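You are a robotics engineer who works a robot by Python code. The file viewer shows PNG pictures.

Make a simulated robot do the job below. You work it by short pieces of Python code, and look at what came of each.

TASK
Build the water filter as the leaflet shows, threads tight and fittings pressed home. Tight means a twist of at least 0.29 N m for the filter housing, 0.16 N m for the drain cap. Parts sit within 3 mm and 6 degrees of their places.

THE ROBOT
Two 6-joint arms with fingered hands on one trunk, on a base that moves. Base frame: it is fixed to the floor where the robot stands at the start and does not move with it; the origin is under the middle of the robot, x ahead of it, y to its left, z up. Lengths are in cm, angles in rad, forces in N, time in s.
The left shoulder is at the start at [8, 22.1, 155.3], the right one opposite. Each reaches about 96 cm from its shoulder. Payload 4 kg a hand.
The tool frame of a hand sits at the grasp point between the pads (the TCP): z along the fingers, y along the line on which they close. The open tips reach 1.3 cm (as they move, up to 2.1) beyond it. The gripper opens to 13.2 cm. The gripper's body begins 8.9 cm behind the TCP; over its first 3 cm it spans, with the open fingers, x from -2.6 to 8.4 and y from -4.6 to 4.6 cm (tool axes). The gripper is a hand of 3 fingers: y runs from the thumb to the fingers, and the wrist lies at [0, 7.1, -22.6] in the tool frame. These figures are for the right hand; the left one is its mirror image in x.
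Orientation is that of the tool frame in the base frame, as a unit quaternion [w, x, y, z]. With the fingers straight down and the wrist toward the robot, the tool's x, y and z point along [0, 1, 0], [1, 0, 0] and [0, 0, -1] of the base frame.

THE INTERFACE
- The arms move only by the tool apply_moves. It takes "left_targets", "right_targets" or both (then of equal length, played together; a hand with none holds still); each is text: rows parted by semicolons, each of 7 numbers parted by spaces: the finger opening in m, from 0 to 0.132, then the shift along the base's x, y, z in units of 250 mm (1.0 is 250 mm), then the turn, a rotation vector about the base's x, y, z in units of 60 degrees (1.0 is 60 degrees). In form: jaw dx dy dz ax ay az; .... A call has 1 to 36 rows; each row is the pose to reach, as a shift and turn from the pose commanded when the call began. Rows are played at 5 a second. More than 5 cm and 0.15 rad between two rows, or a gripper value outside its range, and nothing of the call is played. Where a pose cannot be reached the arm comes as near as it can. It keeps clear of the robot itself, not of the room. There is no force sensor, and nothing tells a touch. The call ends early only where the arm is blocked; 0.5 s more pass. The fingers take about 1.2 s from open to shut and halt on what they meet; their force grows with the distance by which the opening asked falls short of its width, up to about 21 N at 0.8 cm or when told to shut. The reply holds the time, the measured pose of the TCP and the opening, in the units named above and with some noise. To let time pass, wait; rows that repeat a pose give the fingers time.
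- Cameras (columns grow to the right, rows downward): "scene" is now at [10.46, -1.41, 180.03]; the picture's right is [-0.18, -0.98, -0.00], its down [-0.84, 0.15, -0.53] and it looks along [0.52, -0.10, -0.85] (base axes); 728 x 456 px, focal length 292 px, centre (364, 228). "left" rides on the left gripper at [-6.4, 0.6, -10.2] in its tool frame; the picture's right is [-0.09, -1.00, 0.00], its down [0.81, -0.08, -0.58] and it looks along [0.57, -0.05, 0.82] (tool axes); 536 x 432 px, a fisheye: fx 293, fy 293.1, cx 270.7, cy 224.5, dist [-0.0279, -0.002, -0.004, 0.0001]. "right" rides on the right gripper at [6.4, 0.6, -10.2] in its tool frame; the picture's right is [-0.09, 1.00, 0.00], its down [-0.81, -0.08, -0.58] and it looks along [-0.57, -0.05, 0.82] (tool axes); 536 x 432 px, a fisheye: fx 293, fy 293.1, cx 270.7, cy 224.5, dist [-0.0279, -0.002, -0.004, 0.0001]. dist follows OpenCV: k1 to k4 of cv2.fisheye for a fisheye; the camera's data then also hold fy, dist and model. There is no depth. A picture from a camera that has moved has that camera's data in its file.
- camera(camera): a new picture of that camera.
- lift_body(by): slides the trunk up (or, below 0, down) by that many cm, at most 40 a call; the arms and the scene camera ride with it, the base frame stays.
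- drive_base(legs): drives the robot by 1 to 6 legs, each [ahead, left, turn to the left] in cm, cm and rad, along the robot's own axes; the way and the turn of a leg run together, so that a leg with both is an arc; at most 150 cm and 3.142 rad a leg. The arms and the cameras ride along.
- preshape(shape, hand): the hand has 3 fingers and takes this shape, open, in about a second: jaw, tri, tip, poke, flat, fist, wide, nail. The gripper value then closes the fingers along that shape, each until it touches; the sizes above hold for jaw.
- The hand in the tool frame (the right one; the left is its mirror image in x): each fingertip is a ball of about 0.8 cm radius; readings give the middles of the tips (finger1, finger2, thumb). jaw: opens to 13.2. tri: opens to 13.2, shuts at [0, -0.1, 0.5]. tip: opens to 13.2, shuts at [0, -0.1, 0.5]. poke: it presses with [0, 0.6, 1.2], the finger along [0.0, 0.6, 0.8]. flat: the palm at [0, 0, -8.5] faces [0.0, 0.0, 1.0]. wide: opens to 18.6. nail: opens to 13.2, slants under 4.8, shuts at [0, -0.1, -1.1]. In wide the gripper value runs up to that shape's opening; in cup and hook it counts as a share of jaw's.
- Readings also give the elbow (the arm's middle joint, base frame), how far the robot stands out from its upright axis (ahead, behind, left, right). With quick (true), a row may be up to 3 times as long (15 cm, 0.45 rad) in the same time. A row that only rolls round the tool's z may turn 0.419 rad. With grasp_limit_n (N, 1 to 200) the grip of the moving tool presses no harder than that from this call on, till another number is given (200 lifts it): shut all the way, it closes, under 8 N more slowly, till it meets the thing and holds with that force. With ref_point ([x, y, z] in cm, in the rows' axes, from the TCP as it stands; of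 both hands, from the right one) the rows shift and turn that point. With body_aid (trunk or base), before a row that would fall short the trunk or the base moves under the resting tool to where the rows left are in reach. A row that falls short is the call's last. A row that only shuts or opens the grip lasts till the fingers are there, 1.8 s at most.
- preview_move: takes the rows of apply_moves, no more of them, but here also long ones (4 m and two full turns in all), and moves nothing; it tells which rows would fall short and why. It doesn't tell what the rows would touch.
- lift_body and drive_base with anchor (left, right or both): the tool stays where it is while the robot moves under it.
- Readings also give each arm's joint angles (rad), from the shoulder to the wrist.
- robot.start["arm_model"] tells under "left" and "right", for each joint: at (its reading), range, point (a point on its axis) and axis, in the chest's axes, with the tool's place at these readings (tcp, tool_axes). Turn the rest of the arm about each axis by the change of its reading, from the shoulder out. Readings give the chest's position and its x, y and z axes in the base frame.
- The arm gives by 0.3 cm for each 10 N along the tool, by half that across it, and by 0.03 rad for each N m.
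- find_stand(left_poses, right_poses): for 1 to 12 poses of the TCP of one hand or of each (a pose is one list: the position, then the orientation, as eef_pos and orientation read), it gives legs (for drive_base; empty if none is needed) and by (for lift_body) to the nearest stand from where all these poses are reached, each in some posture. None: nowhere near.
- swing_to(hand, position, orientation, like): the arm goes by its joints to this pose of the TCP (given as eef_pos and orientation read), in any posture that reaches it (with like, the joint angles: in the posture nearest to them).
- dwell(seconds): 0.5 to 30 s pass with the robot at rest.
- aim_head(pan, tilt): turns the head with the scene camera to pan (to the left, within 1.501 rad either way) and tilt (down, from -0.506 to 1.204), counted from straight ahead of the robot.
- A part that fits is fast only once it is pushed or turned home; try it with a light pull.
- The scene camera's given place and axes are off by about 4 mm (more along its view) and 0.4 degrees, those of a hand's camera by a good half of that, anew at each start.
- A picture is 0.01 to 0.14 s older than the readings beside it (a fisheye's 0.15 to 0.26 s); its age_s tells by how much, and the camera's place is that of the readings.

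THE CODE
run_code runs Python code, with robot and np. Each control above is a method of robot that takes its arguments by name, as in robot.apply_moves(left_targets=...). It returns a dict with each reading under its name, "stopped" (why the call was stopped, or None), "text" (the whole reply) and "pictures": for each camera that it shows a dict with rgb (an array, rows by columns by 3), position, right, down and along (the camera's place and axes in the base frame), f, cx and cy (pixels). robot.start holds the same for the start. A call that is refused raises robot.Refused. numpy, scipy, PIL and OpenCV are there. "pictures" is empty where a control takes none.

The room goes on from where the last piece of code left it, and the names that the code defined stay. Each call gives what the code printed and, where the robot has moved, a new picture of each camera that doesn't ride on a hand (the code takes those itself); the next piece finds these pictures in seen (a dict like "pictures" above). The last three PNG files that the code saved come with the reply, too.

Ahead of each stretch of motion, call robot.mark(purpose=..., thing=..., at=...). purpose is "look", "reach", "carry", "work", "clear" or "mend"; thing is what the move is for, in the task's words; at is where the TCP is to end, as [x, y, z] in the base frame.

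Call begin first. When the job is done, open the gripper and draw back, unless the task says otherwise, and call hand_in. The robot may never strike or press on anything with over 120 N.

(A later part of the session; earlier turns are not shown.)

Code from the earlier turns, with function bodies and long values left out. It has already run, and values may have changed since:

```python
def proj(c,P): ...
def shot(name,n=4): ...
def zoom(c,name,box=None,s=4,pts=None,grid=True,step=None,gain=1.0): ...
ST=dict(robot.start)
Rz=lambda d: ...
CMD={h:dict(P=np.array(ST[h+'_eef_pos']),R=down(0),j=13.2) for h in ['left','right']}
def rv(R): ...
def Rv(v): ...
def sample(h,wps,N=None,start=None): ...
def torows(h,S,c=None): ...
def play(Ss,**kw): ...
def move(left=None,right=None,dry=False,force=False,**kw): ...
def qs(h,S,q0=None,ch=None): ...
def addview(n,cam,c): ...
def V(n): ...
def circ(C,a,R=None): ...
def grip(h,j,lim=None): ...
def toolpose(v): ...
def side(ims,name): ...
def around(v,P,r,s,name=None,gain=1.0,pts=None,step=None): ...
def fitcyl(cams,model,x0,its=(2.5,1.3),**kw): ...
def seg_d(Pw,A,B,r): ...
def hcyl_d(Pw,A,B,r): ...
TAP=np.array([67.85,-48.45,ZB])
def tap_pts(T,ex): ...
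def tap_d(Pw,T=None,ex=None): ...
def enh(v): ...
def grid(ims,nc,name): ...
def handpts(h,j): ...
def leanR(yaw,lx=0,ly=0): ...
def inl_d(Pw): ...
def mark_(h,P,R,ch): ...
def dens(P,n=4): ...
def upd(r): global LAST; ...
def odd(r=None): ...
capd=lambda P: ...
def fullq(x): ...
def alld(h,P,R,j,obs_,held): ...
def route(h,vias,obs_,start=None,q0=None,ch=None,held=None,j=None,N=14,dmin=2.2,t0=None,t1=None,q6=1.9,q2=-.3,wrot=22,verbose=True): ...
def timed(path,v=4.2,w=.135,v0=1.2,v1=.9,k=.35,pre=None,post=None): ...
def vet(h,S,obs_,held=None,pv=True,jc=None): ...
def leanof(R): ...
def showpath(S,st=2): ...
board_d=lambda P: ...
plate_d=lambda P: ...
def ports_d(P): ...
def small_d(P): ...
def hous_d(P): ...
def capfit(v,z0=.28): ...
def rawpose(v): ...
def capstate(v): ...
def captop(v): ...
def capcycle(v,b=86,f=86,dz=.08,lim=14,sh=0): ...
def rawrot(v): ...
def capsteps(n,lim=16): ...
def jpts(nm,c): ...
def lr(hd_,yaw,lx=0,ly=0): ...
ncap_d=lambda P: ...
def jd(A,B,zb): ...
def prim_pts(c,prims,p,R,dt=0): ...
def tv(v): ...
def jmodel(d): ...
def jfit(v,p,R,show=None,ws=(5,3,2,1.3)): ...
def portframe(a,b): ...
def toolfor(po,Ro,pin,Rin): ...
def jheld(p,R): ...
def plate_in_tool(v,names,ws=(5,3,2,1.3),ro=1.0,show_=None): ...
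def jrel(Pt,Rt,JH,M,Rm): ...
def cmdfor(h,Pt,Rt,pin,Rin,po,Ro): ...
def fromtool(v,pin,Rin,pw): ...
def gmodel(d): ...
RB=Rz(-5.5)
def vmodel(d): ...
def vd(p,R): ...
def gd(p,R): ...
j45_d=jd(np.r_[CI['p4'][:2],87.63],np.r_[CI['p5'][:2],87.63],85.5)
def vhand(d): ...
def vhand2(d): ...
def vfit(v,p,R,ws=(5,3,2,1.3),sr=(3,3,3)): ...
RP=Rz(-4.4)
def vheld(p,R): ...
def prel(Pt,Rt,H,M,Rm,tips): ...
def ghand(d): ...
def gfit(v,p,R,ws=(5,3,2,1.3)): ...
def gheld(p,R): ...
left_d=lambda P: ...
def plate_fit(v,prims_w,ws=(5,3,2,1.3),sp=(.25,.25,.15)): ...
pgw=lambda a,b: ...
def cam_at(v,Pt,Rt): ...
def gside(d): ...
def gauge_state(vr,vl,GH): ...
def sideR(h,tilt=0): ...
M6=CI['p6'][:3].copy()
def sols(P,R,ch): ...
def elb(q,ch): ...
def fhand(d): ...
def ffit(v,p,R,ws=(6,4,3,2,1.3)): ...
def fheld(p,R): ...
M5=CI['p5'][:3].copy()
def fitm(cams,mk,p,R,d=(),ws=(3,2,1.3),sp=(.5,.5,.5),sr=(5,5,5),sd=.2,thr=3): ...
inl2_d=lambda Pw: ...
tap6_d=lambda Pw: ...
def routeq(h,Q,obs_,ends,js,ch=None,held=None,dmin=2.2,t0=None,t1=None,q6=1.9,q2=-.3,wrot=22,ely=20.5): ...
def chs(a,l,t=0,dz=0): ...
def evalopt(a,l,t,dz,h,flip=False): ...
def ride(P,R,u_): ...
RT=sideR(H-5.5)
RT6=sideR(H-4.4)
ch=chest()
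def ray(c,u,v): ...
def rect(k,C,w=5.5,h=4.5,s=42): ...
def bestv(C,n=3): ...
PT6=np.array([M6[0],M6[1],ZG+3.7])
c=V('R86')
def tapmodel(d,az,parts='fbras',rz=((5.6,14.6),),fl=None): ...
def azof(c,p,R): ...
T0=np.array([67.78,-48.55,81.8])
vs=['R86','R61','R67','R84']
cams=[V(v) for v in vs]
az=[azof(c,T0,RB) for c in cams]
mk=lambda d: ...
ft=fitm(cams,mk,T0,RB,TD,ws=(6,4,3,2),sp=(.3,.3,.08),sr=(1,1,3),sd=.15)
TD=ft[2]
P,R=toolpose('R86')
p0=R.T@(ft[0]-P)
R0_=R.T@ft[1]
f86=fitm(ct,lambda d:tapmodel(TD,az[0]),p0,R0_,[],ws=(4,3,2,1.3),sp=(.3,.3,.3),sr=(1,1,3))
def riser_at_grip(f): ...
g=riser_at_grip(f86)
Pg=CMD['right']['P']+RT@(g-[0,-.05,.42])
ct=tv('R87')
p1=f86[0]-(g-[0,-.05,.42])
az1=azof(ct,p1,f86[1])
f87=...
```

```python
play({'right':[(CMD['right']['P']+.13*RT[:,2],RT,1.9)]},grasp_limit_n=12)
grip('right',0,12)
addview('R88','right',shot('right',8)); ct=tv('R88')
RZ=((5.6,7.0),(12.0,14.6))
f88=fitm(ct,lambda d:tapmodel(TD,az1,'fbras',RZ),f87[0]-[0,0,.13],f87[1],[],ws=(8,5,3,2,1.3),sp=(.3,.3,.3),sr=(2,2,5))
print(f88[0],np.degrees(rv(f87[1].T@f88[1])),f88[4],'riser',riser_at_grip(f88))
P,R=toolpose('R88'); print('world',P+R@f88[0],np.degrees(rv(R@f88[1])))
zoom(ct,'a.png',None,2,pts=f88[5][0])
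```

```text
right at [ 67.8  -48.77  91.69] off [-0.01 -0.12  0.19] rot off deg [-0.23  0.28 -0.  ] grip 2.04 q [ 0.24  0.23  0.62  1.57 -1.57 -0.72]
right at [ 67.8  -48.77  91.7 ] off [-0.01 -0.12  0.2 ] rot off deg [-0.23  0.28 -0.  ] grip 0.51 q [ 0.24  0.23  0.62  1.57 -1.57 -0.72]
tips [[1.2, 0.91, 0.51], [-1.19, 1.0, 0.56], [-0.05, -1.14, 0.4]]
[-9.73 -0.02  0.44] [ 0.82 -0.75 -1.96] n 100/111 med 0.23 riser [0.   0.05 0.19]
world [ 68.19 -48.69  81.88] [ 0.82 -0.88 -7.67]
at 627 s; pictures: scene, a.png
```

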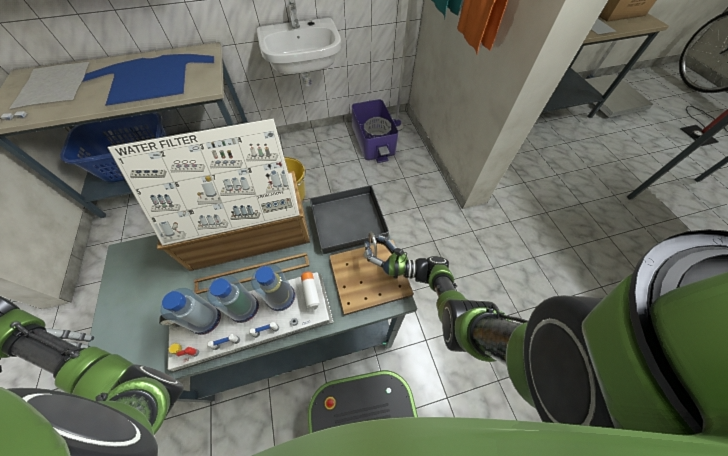

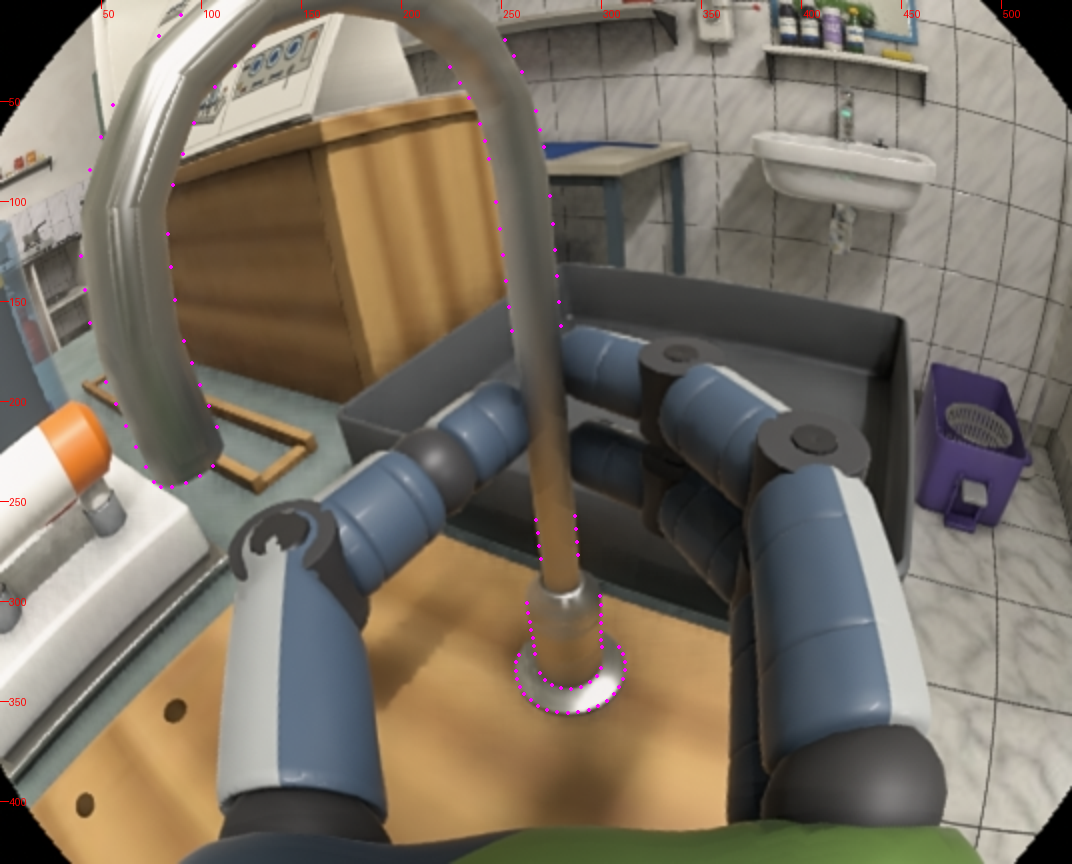

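```python
robot.mark(purpose='carry',thing='tap',at=[float(x) for x in PT6.round(1)])
move(right=[dict(P=CMD['right']['P']+[0.05,0,3.0],v=.7)]); print(odd(),ST['right_fingertips'])
addview('R89','right',shot('right',8)); ct=tv('R89')
f89=fitm(ct,lambda d:tapmodel(TD,az1,'fbras',RZ),f88[0],f88[1],[],ws=(10,6,4,3,2,1.3),sp=(.4,.4,.4),sr=(3,3,6))
print(f89[0],np.degrees(rv(f88[1].T@f89[1])),f89[4],'riser',riser_at_grip(f89))
P,R=toolpose('R89'); print('world',P+R@f89[0],np.degrees(rv(R@f89[1])))
zoom(ct,'a.png',None,2,pts=f89[5][0])
```

```text
right at [ 67.81 -48.82  94.69] off [-0.05 -0.17  0.19] rot off deg [0.19 0.29 0.09] grip 0.5 q [ 0.24  0.13  0.87  1.57 -1.57 -0.56]
[] [[1.2, 0.91, 0.51], [-1.19, 1.0, 0.56], [-0.05, -1.14, 0.4]]
[-9.79  0.02  0.51] [ 0.22 -0.6   0.44] n 101/111 med 0.22 riser [0.   0.07 0.16]
world [ 68.29 -48.59  84.76] [ 1.39 -1.47 -7.08]
at 629 s; pictures: scene, a.png
```

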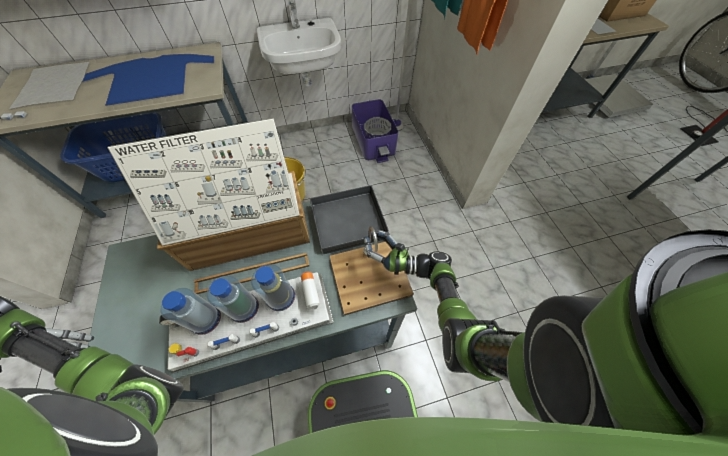

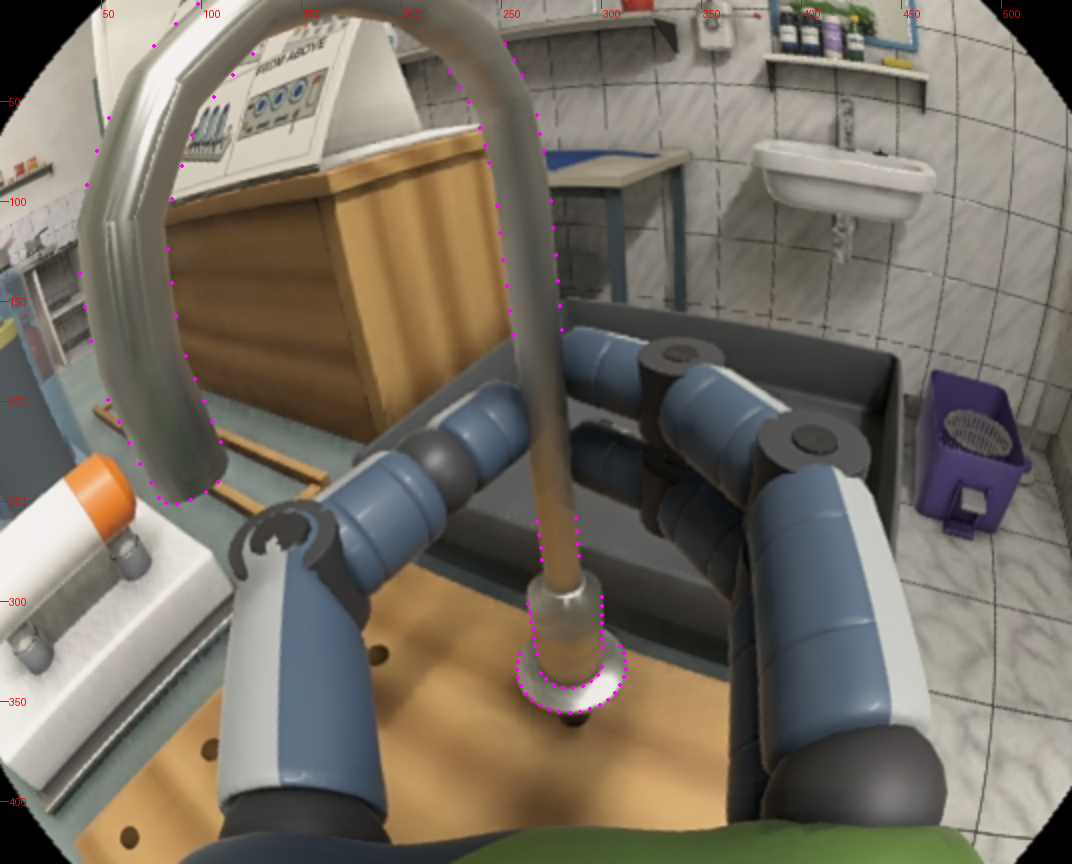

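```python
TH=(f89[0],f89[1])
loc=[[0,0,-1.2,.5],[0,0,.3,1.8],[0,0,2,1.1],[0,0,4,1.1]]+[[0,0,z,.5] for z in(7,12,15)]+[[-3.5+3.5*np.cos(a),0,15.1+3.5*np.sin(a),.5] for a in np.linspace(.5,np.pi,6)]+[[-7,0,13.8,.5]]
loc=np.array(loc); held=np.c_[TH[0]+loc[:,:3]@TH[1].T,loc[:,3]]
P,R=toolpose('R89')
Pg_,Rg_=cmdfor('right',P,R,TH[0],TH[1],M6+[0,0,3.6],RP); print(Pg_,np.degrees(rv(Rg_@RT6.T)))
OB2=[hous_d,inl2_d,j45_d,plate_d,board_d,ports_d]
path=route('right',[(np.array([56,-36,99.]),RT),(np.array([50,-25,99.5]),RT),(Pg_,Rg_)],OB2,held=held,dmin=2.5,q2=-.47,t1=[-.8,-1.2,.3])
S=timed(path,v=3.2,v0=1.2,v1=.8); showpath(S,2); print(vet('right',S,OB2,held,jc=1.)); q=qs('right',S); print(q[::3]); print([elb(fullq(x[:6]),ch).round(0) for x in q[::3]])
Ph,Rh=cmdfor('right',P,R,TH[0],TH[1],M6+[0,0,-.8],RP)
r=robot.preview_move(right_targets=torows('right',S+[(Ph,Rh,0),(Ph+[0,0,.8]-4*Rh[:,2],Rh,4.),(Ph+[0,0,.8]-8*Rh[:,2],Rh,4.)])); print(odd(r)[0])
```

```text
[ 53.47 -17.49  98.87] [-1.34  1.51  1.58]
   [ 67.41 -48.2   94.67] yaw -65 lean [-65. -25.] j 0.0
   [ 64.54 -45.36  95.66] yaw -65 lean [-65. -25.] j 0.0
   [ 60.19 -40.99  96.98] yaw -65 lean [-65. -25.] j 0.0
   [ 56.02 -36.35  98.15] yaw -65 lean [-64. -25.] j 0.0
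   [ 52.46 -31.19  99.09] yaw -64 lean [-63. -26.] j 0.0
   [ 50.75 -25.17  99.57] yaw -63 lean [-62. -27.] j 0.0
   [ 51.84 -20.1   99.35] yaw -62 lean [-62. -28.] j 0.0
   [ 53.23 -17.84  98.94] yaw -63 lean [-63. -27.] j 0.0
16 rows; q2 min -0.45 q4 min 0.87 |q6| max 1.56 q7 -0.63..-0.30 err 0.000 clear [3.63 2.44 3.23 3.46 1.47 1.76]
every row is in reach
True
[[ 0.23  0.13  0.87  1.58 -1.56 -0.57  0.  ]
 [ 0.15 -0.1   1.21  1.6  -1.49 -0.43  0.  ]
 [-0.05 -0.33  1.51  1.65 -1.3  -0.33  0.  ]
 [-0.45 -0.45  1.65  1.79 -0.95 -0.31  0.  ]
 [-0.81 -0.35  1.56  2.02 -0.65 -0.5   0.  ]
 [-0.87 -0.27  1.46  2.11 -0.6  -0.63  0.  ]]
[array([ 16., -24., -37.]), array([  8., -22., -38.]), array([ -1., -22., -37.]), array([ -4., -28., -35.]), array([  1., -29., -37.]), array([  4., -27., -37.])]
every row is in reach
at 629 s; pictures: scene
```

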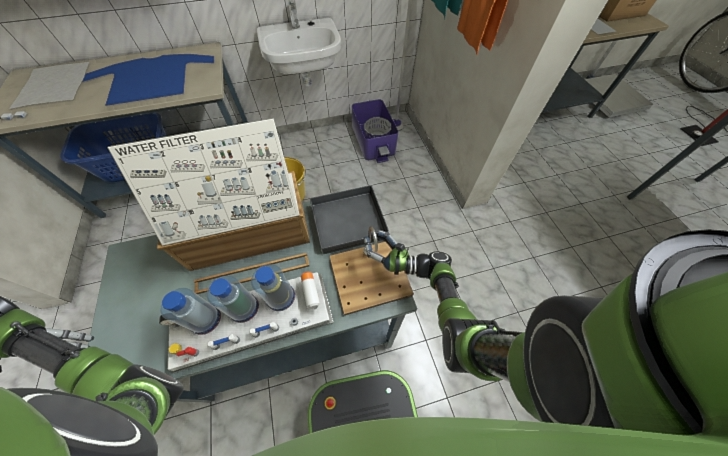

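```python
play({'right':S}); print(odd(),ST['right_fingertips'],ST['chest position'])
addview('R90','right',shot('right',8)); ct=tv('R90')
f90=fitm(ct,lambda d:tapmodel(TD,az1,'fbras',RZ),f89[0],f89[1],[],ws=(10,6,4,3,2,1.3),sp=(.4,.4,.4),sr=(3,3,6))
print(f90[0],np.degrees(rv(f89[1].T@f90[1])),f90[4],'riser',riser_at_grip(f90))
P,R=toolpose('R90'); prel(P,R,f90,M6,RP,[[0,0,-1.4]])
zoom(ct,'a.png',None,2,pts=f90[5][0])
a=np.linspace(0,6.28,16,endpoint=False)
zoom(ct,'b.png',(230,290,350,410),8,pts=proj(V('R90'),np.vstack([circ(np.r_[M6,.5],a),circ(np.r_[M6,1.03],a)])))
```

```text
right at [ 53.49 -17.78  99.06] off [ 0.02 -0.29  0.19] rot off deg [ 0.24  0.4  -0.02] grip 0.49 q [-0.87 -0.28  1.48  2.11 -0.59 -0.62]
[] [[1.2, 0.91, 0.51], [-1.19, 1.0, 0.56], [-0.05, -1.14, 0.4]] [14.58, -26.04, 152.75]
[-9.8   0.07  0.57] [ 0.02 -0.53  0.11] n 99/111 med 0.29 riser [0.   0.07 0.14]
part in the port frame: centre [-0.02 -0.12  3.6 ] rot [ 0.04 -0.28 -0.13] stem tips [array([-0.02, -0.11,  2.2 ])]
at 632 s; pictures: scene, a.png, b.png
```

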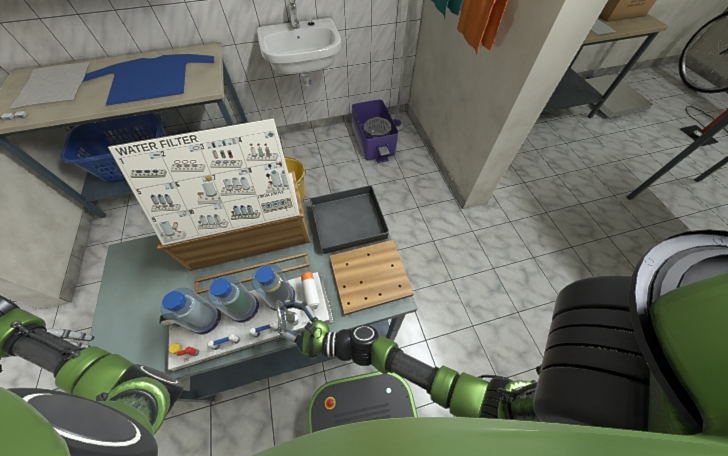

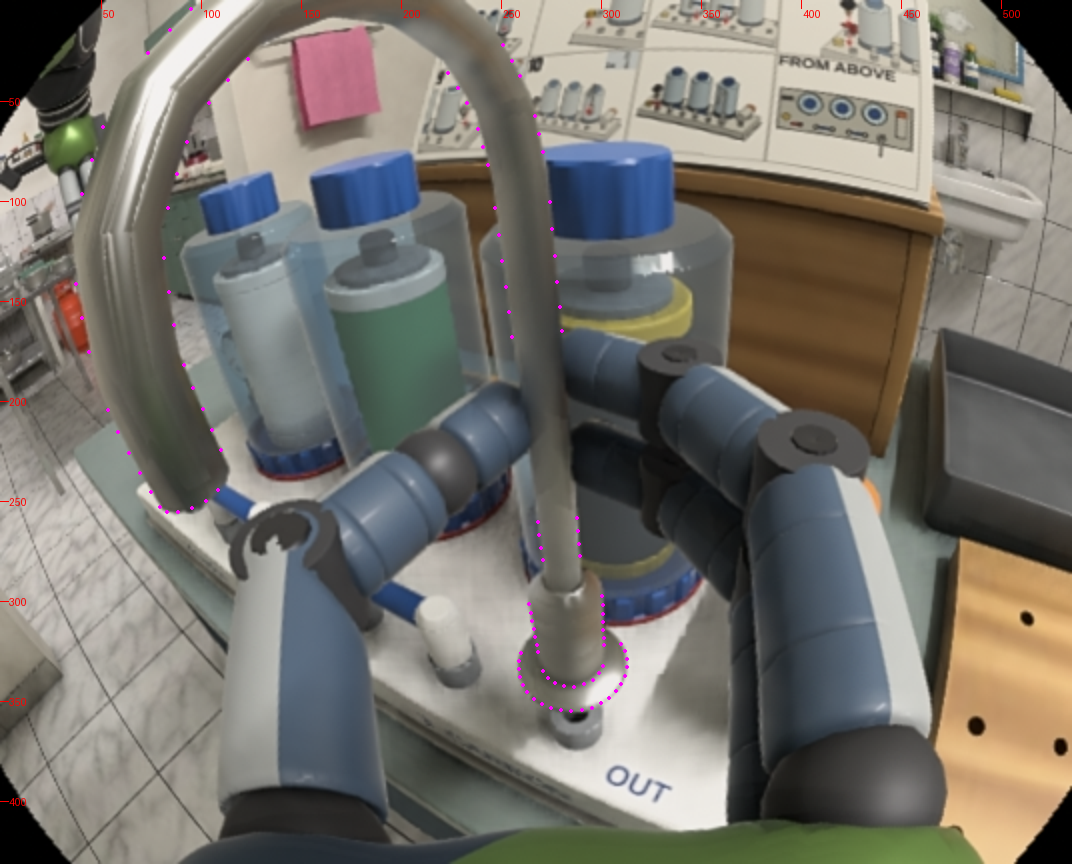

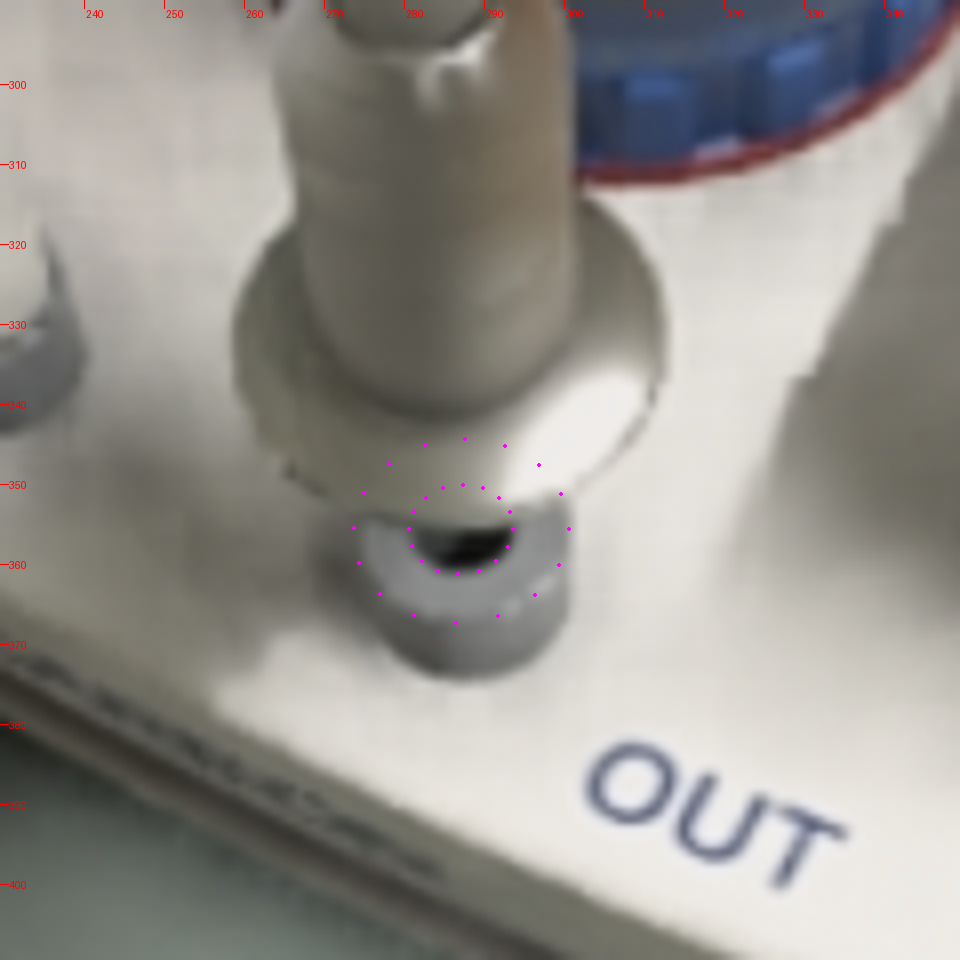

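```python
azw=azof(V('R90'),M6,np.eye(3)); az5=azof(V('R90'),M5,np.eye(3)); print(azw,az5,az1)
zt=np.array([0,0,1.])
PT_=[('cir',M6,.48,(azw-70,azw+70),10),('cir',M6,1.01,(azw-85,azw+85),12),('cir',np.r_[M6[:2],83.9],1.01,(azw-70,azw+70),10),('cir',np.r_[M5[:2],83.9],1.01,(az5-80,az5+80),10),('cyl',M5+.6*zt,M5+2.2*zt,.9,0,5),('cyl',M5+.6*zt,M5+2.2*zt,.9,1,5)]
for sp in [(.25,.25,.05),(.25,.25,.15),(.4,.4,.4)]:
    Pt,Rt,f=plate_fit('R90',PT_,ws=(3,2,1.3),sp=sp)
    prel(Pt,Rt,f90,M6,RP,[[0,0,-1.4]])
g90=fitm(ct,lambda d:tapmodel(TD,az1,'fbr',((5.6,7.0),(12,14.6))),f90[0],f90[1],[],ws=(2,1.3),sp=(.3,.3,.3),sr=(1,1,.01)); print(g90[0],np.degrees(rv(f90[1].T@g90[1])),g90[4])
prel(Pt,Rt,g90,M6,RP,[[0,0,-1.4]])
addview('S16','scene',shot('scene',8)); c=V('S16'); po,Ro=prel(P,R,f90,M6,RP,[[0,0,-1.4]])
side([zoom(ct,None,(200,280,330,390),6,pts=np.vstack([f[5][0],f90[5][0]])),around(c,M6+[0,0,8],(30,33),10,pts=proj(c,np.vstack([po+(tap_pts(np.zeros(3),np.array([1.,0,0])))@Ro.T,M6])))],'a.png')
```

```text
-149.87072939200198 -130.20250186491 -146.68179844974802
R90 tool true-raw [-0.01  0.03 -0.01] [-0.05  0.03  0.04] true-cmd [-0.08 -0.25  0.05] n 45/52 med 0.15
part in the port frame: centre [-0.04 -0.1   3.59] rot [-0.02 -0.25 -0.09] stem tips [array([-0.04, -0.1 ,  2.19])]
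R90 tool true-raw [ 0.01  0.04 -0.06] [-0.02  0.05  0.04] true-cmd [-0.06 -0.24  0.  ] n 46/52 med 0.15
part in the port frame: centre [-0.02 -0.08  3.54] rot [ 0.01 -0.24 -0.09] stem tips [array([-0.02, -0.08,  2.14])]
R90 tool true-raw [ 0.02  0.04 -0.1 ] [-0.01  0.05  0.04] true-cmd [-0.05 -0.23 -0.03] n 46/52 med 0.14
part in the port frame: centre [-0.01 -0.07  3.51] rot [ 0.02 -0.24 -0.08] stem tips [array([-0.01, -0.07,  2.11])]
[-9.65  0.07  0.48] [ 0.17 -0.16 -0.  ] n 57/65 med 0.22
part in the port frame: centre [-0.09 -0.12  3.66] rot [ 0.2  -0.4  -0.08] stem tips [array([-0.08, -0.12,  2.26])]
part in the port frame: centre [-0.02 -0.12  3.6 ] rot [ 0.04 -0.28 -0.13] stem tips [array([-0.02, -0.11,  2.2 ])]
at 632 s; pictures: a.png
```

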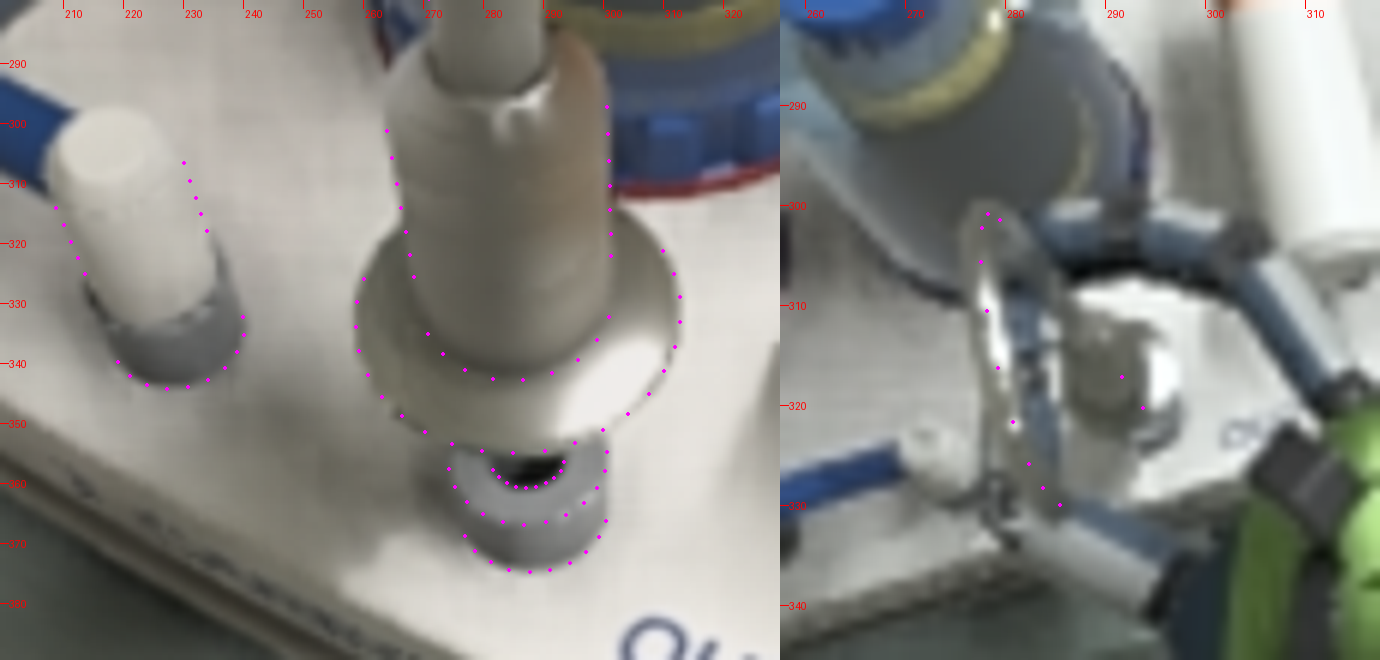

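```python
move(right=[dict(P=CMD['right']['P']+RP@[.04,.10,0]+[0,0,-1.75],v=.8)]); print(odd())
def tapmeas(v,f0,n=8,prims=None):
    addview(v,'right',shot('right',n)); ct=tv(v)
    f1=fitm(ct,lambda d:tapmodel(TD,az1,'fbras',RZ),f0[0],f0[1],[],ws=(8,5,3,2,1.3),sp=(.4,.4,.4),sr=(3,3,6))
    print(f1[0],np.degrees(rv(f0[1].T@f1[1])),f1[4],'riser',riser_at_grip(f1))
    Pt,Rt,f=plate_fit(v,prims or PT_[2:],ws=(4,3,2,1.3),sp=(.25,.25,.1)); prel(Pt,Rt,f1,M6,RP,[[0,0,-1.4]])
    zoom(ct,'a.png',(200,270,340,400),7,pts=np.vstack([f[5][0],f1[5][0]])); return f1,Pt,Rt
f91,Pt,Rt=tapmeas('R91',f90)
```

```text
right at [ 53.48 -17.58  97.25] off [-0.04 -0.18  0.13] rot off deg [ 0.24  0.4  -0.02] grip 0.49 q [-0.88 -0.25  1.4   2.18 -0.61 -0.7 ]
[]
[-9.81  0.06  0.55] [0.03 0.11 0.08] n 95/111 med 0.31 riser [0.   0.07 0.13]
R91 tool true-raw [ 0.02  0.12 -0.07] [-0.03  0.02  0.06] true-cmd [-0.01 -0.09  0.05] n 29/30 med 0.15
part in the port frame: centre [0.04 0.17 1.83] rot [ 0.02 -0.18 -0.05] stem tips [array([0.04, 0.17, 0.43])]
at 634 s; pictures: scene, a.png
```

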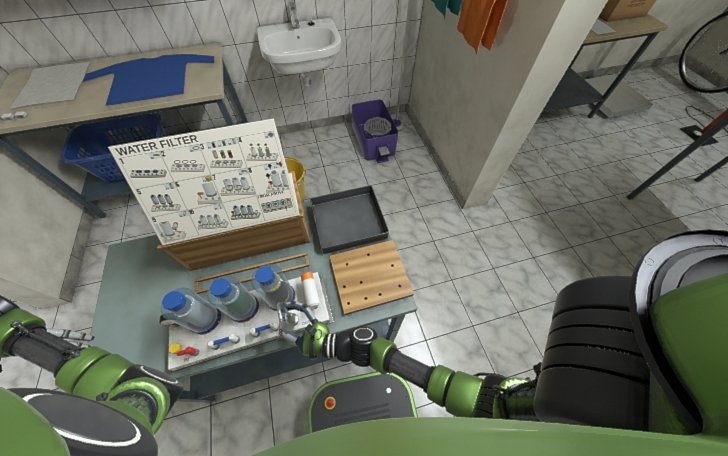

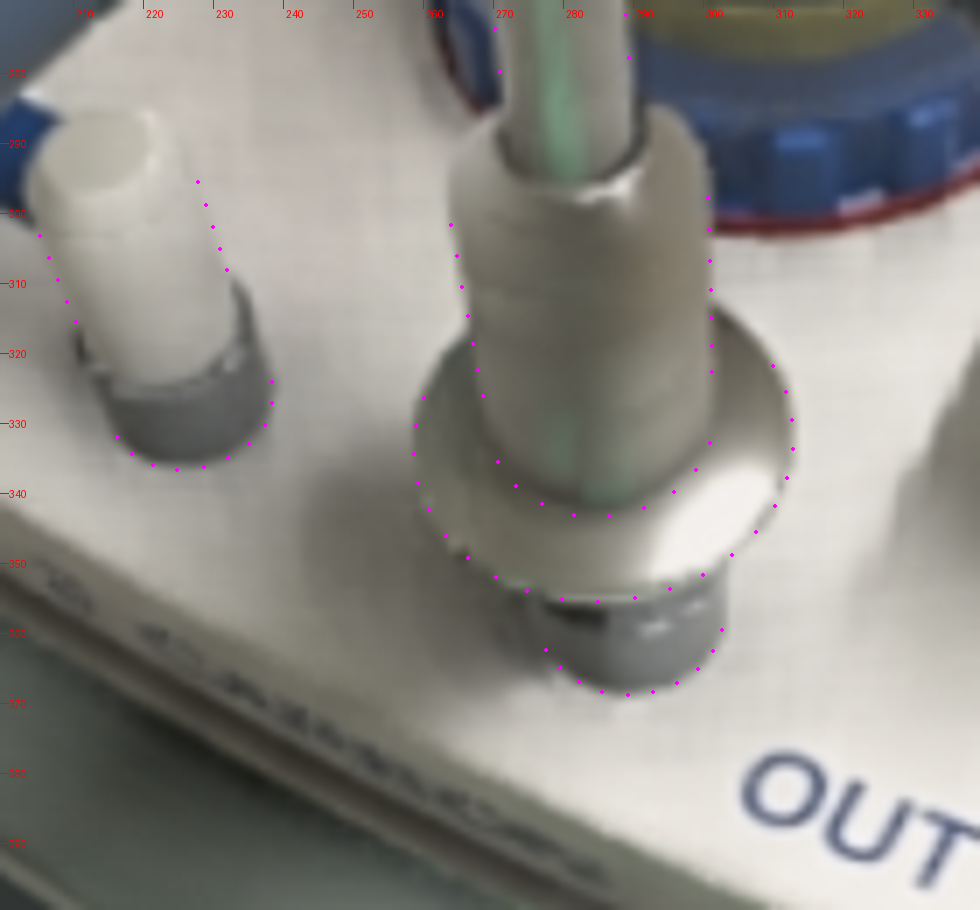

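```python
Pt0,Rt0,f=plate_fit('R90',PT_[2:],ws=(4,3,2,1.3),sp=(.25,.25,.1)); prel(Pt0,Rt0,f90,M6,RP,[[0,0,-1.4]])
Pa=CMD['right']['P']+RP@[-.03,-.13,0]
move(right=[dict(P=Pa+[0,0,-.2],v=.3,b=1),dict(P=Pa+[0,0,-.8],v=.3)]); print(odd())
f92,Pt,Rt=tapmeas('R92',f91,prims=[('cir',np.r_[M6[:2],83.9],1.01,(azw-55,azw+55),10)]+PT_[3:])
```

```text
R90 tool true-raw [-0.01  0.01 -0.03] [-0.01  0.02  0.05] true-cmd [-0.13 -0.36  1.79] n 24/30 med 0.11
part in the port frame: centre [-0.04 -0.1   3.58] rot [ 0.03 -0.26 -0.08] stem tips [array([-0.04, -0.1 ,  2.18])]
right at [ 53.53 -17.65  96.4 ] off [ 0.05 -0.13  0.08] rot off deg [ 0.02  0.26 -0.11] grip 0.49 q [-0.87 -0.24  1.37  2.2  -0.63 -0.74]
[]
[-9.8   0.06  0.55] [-0.01  0.04 -0.4 ] n 99/111 med 0.34 riser [0.   0.07 0.14]
R92 tool true-raw [-0.11  0.12 -0.02] [-0.    0.03  0.06] true-cmd [-0.1  -0.12  0.02] n 30/30 med 0.10
part in the port frame: centre [-0.01 -0.01  1.02] rot [-0.05 -0.55 -0.33] stem tips [array([ 0.01, -0.02, -0.38])]
at 635 s; pictures: scene, a.png
```

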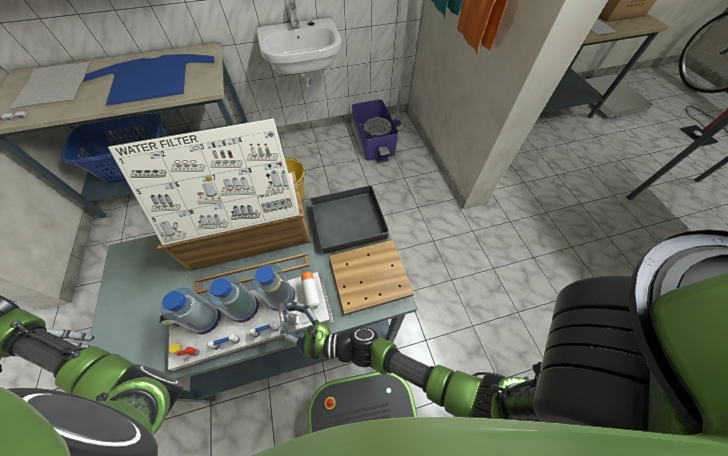

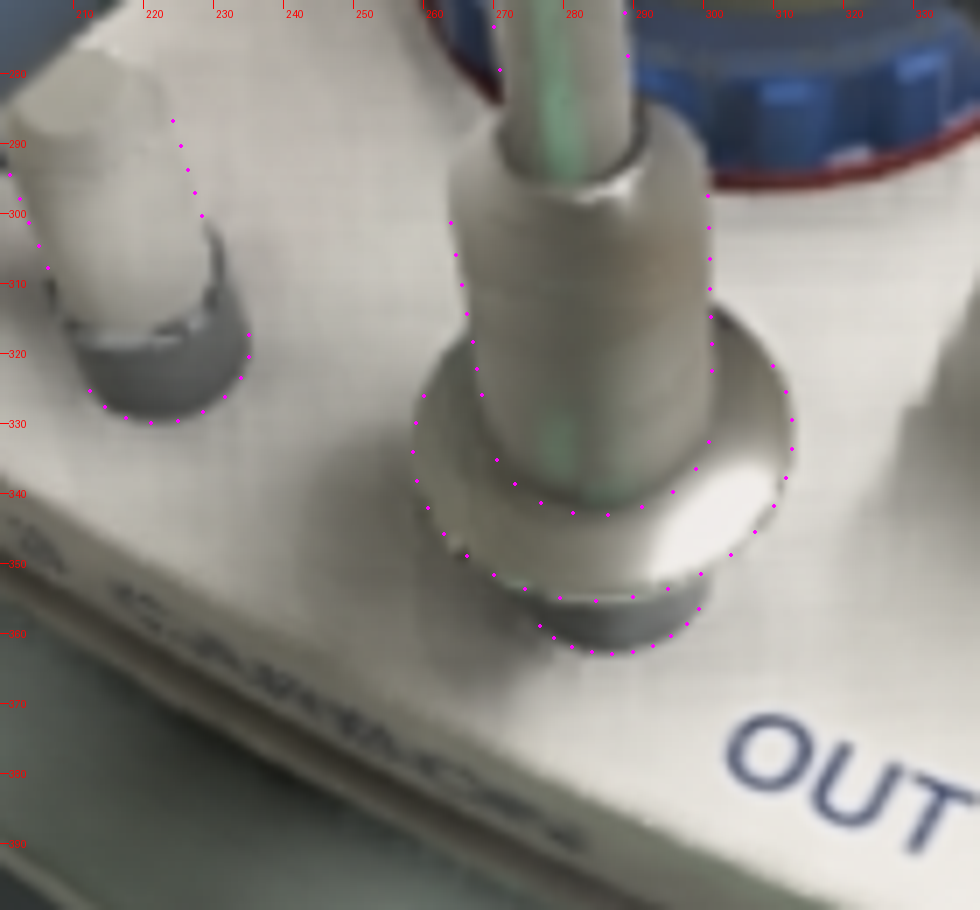

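```python
robot.mark(purpose='work',thing='tap',at=[float(x) for x in (CMD['right']['P']+[0,0,-1.05]).round(1)])
Pa=CMD['right']['P'].copy()
move(right=[dict(P=Pa+[0,0,-1.42],v=.22)],grasp_limit_n=19); print(odd())
f93,Pt,Rt=tapmeas('R93',f92,prims=PT_[3:])
zoom(tv('R93'),'b.png',None,2,pts=f93[5][0])
```

```text
right at [ 53.37 -17.66  95.21] off [-0.11 -0.14  0.31] rot off deg [ 0.17 -0.03 -0.03] grip 0.53 q [-0.87 -0.22  1.3   2.25 -0.66 -0.8 ]
[]
[-9.77  0.07  0.53] [ 0.7  -0.56  1.5 ] n 99/111 med 0.30 riser [ 0.    0.13 -0.03]
R93 tool true-raw [-0.2  -0.01 -0.  ] [-0.01  0.01  0.01] true-cmd [-0.15 -0.14  0.34] n 19/20 med 0.13
part in the port frame: centre [-0.03 -0.06 -0.06] rot [ 0.62 -1.3   1.18] stem tips [array([-0.  , -0.05, -1.46])]
at 637 s; pictures: scene, a.png, b.png
```

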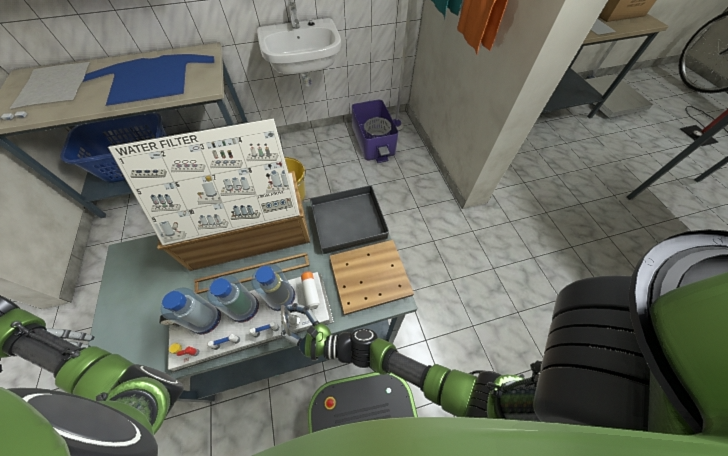

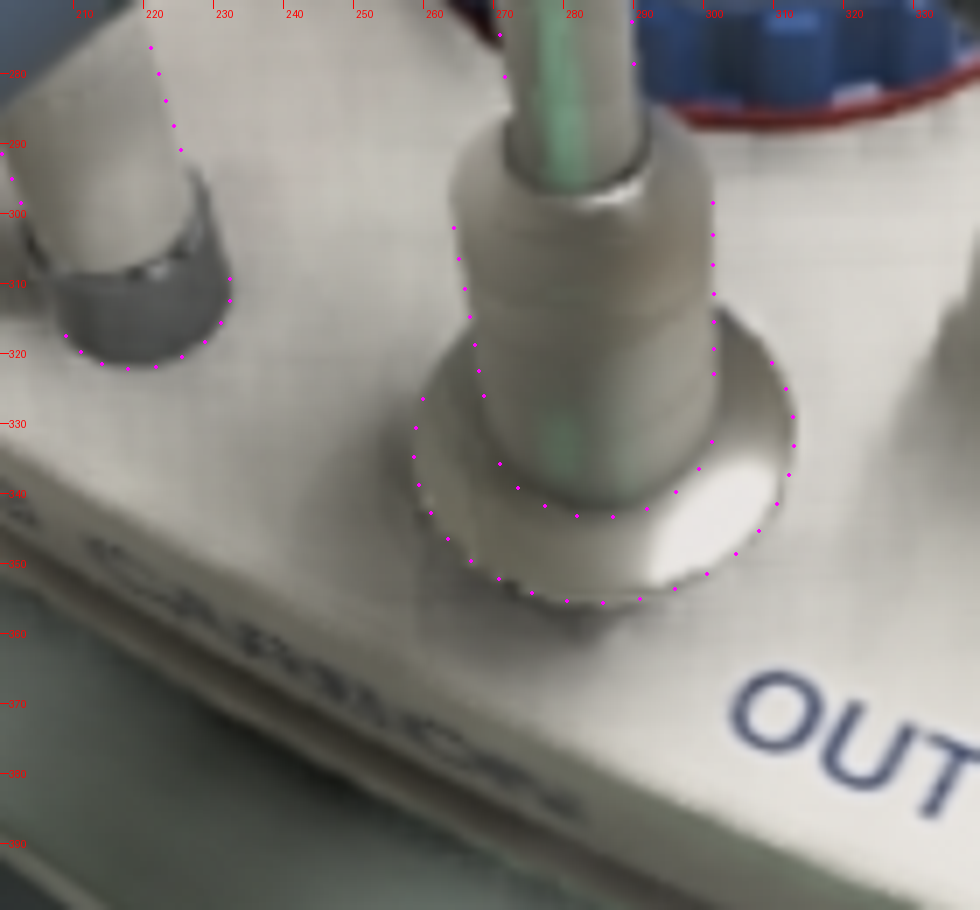

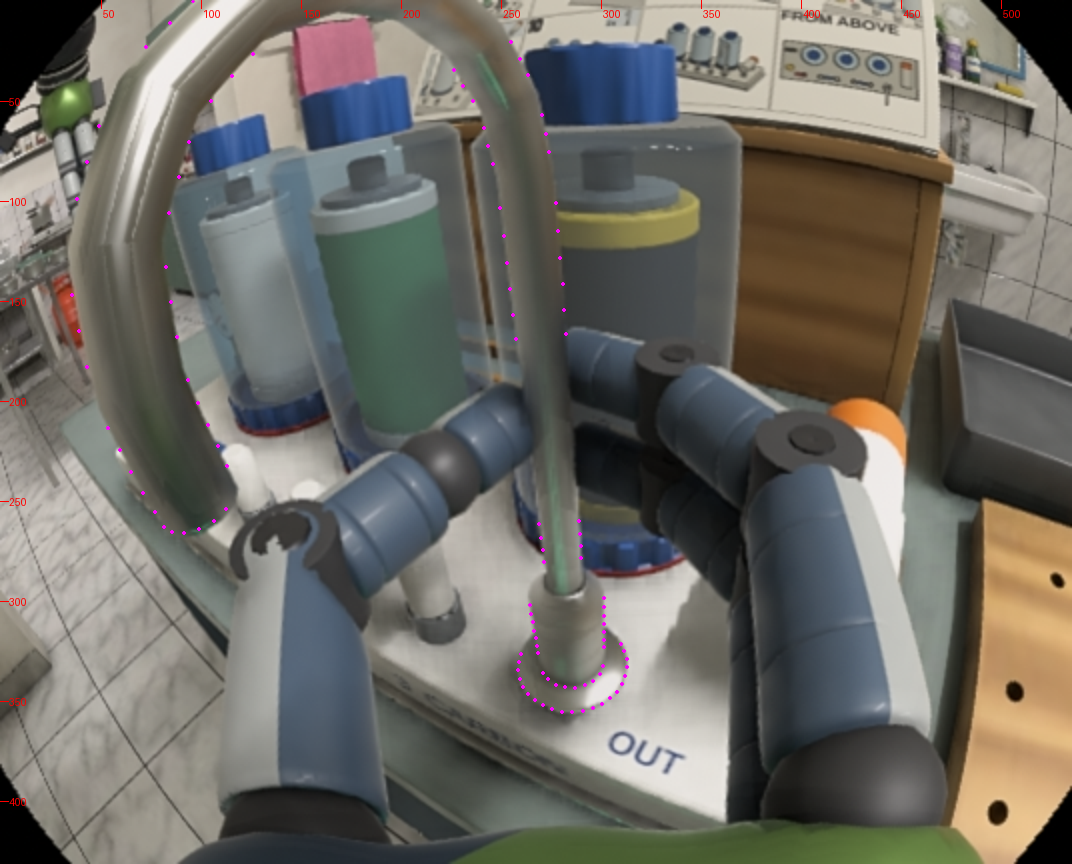

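```python
move(right=[dict(P=CMD['right']['P']+[0.05,0.03,.55],v=.25)]); print(odd())
f94,Pt,Rt=tapmeas('R94',f93,prims=PT_[3:])
```

```text
right at [ 53.4  -17.78  95.3 ] off [-0.13 -0.29 -0.15] rot off deg [-0.25  0.36 -0.03] grip 0.52 q [-0.87 -0.23  1.32  2.23 -0.65 -0.78]
[]
[-9.78  0.05  0.52] [ 0.09 -0.04  0.64] n 95/111 med 0.25 riser [ 0.    0.12 -0.05]
R94 tool true-raw [-0.17  0.13  0.01] [0.03 0.02 0.01] true-cmd [-0.11 -0.17 -0.14] n 19/20 med 0.14
part in the port frame: centre [-0.03 -0.09 -0.  ] rot [ 0.45 -0.92  1.79] stem tips [array([-0.01, -0.07, -1.4 ])]
at 638 s; pictures: scene, a.png
```

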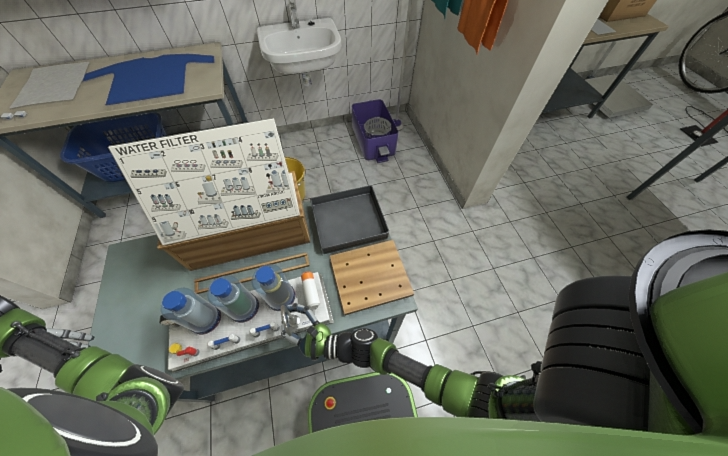

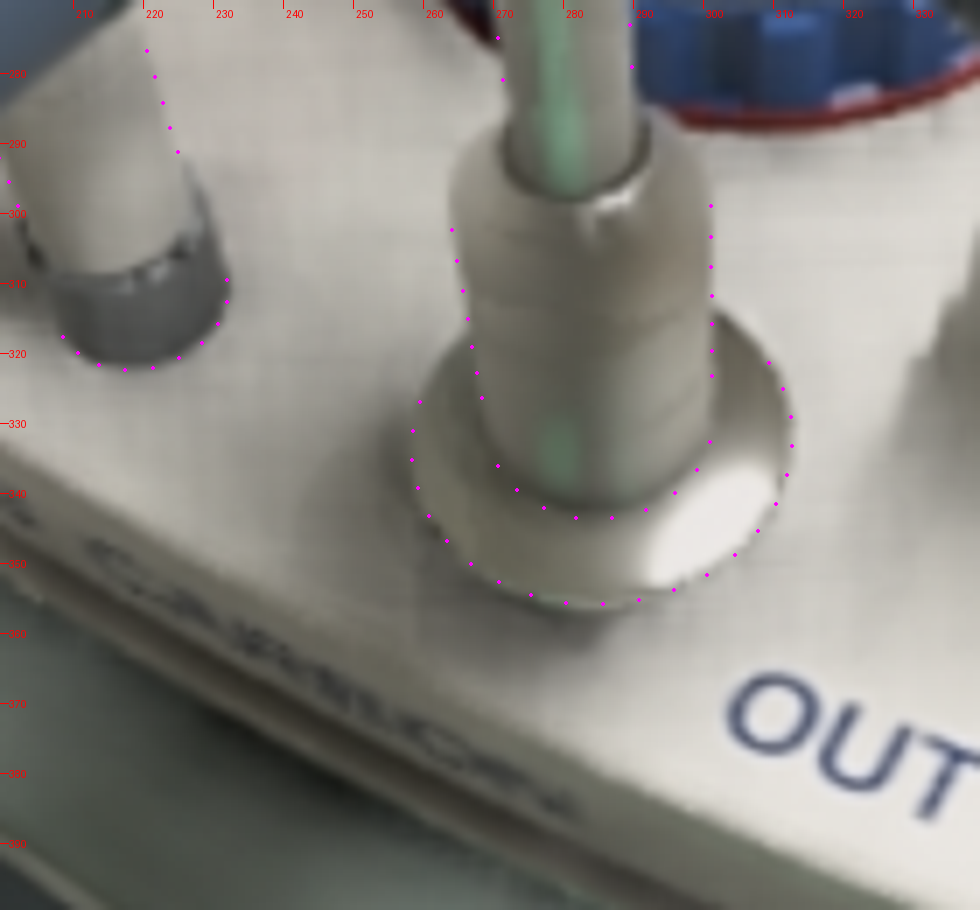

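```python
Rt6=CMD['right']['R']; Pa=CMD['right']['P']+[0,0,-.17]
TAP6=M6.copy(); OB3=[tap6_d,hous_d,inl2_d,j45_d,plate_d,board_d]
Pe=np.array([42.,-33,96.5]); Re=Rz(12)@Rt6
S=sample('right',[dict(P=Pa-6.5*Rt6[:,2]+.6*Rt6[:,1],j=5.,v=2.2,b=3),dict(P=Pe,R=Re,j=8.,v=3.2)],start=dict(P=Pa,R=Rt6,j=4.))
ok=vet('right',S,OB3); q=qs('right',S); print(q[::2]); print([elb(fullq(x[:6]),ch).round(0) for x in q[::2]]); print([alld('right',P,R,j,OB3,None).min().round(1) for P,R,j in S])
cl_min=min(alld('right',P,R,j,OB3,None).min() for P,R,j in S)
if ok and cl_min>1:
    robot.mark(purpose='clear',thing='tap',at=[float(x) for x in Pe])
    play({'right':[(Pa,Rt6,0.)]}); grip('right',4.0); play({'right':S}); print(odd())
    addview('R95','right',shot('right',8)); addview('S17','scene',shot('scene',8))
    zoom(V('R95'),'a.png',None,2,grid=False); zoom(V('S17'),'b.png',(140,240,350,385),5.5,grid=False)
```

```text
9 rows; q2 min -0.52 q4 min 1.31 |q6| max 1.66 q7 -0.82..-0.54 err 0.000 clear [1.4  4.56 3.41 6.59 9.21 9.98]
every row is in reach
[[-0.87 -0.23  1.31  2.25 -0.66 -0.79  0.  ]
 [-0.88 -0.33  1.39  2.27 -0.67 -0.82  0.  ]
 [-0.72 -0.44  1.47  2.08 -0.84 -0.71  0.  ]
 [-0.25 -0.51  1.53  1.71 -1.31 -0.56  0.  ]
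 [ 0.11 -0.52  1.54  1.48 -1.66 -0.54  0.  ]]
[array([  4., -26., -37.]), array([  2., -29., -37.]), array([ -2., -30., -36.]), array([ -7., -26., -35.]), array([ -8., -20., -34.])]
[np.float64(1.4), np.float64(1.9), np.float64(1.8), np.float64(2.2), np.float64(3.6), np.float64(6.1), np.float64(9.0), np.float64(11.1), np.float64(11.2)]
right at [ 53.41 -17.77  95.29] off [-0.12 -0.28  0.01] rot off deg [-0.14  0.23 -0.11] grip 0.52 q [-0.87 -0.22  1.32  2.24 -0.65 -0.78]
right at [ 53.41 -17.67  95.43] off [-0.12 -0.18  0.15] rot off deg [-0.08  0.33 -0.01] grip 3.94 q [-0.87 -0.22  1.32  2.24 -0.65 -0.79]
tips [[1.18, 2.81, 0.49], [-1.21, 2.74, 0.49], [0.05, -2.94, 0.44]]
right at [ 41.92 -33.26  96.6 ] off [-0.08 -0.26  0.1 ] rot off deg [-0.02  0.12 -0.  ] grip 7.96 q [ 0.12 -0.53  1.55  1.48 -1.67 -0.54]
[]
at 643 s; pictures: scene, a.png, b.png
```

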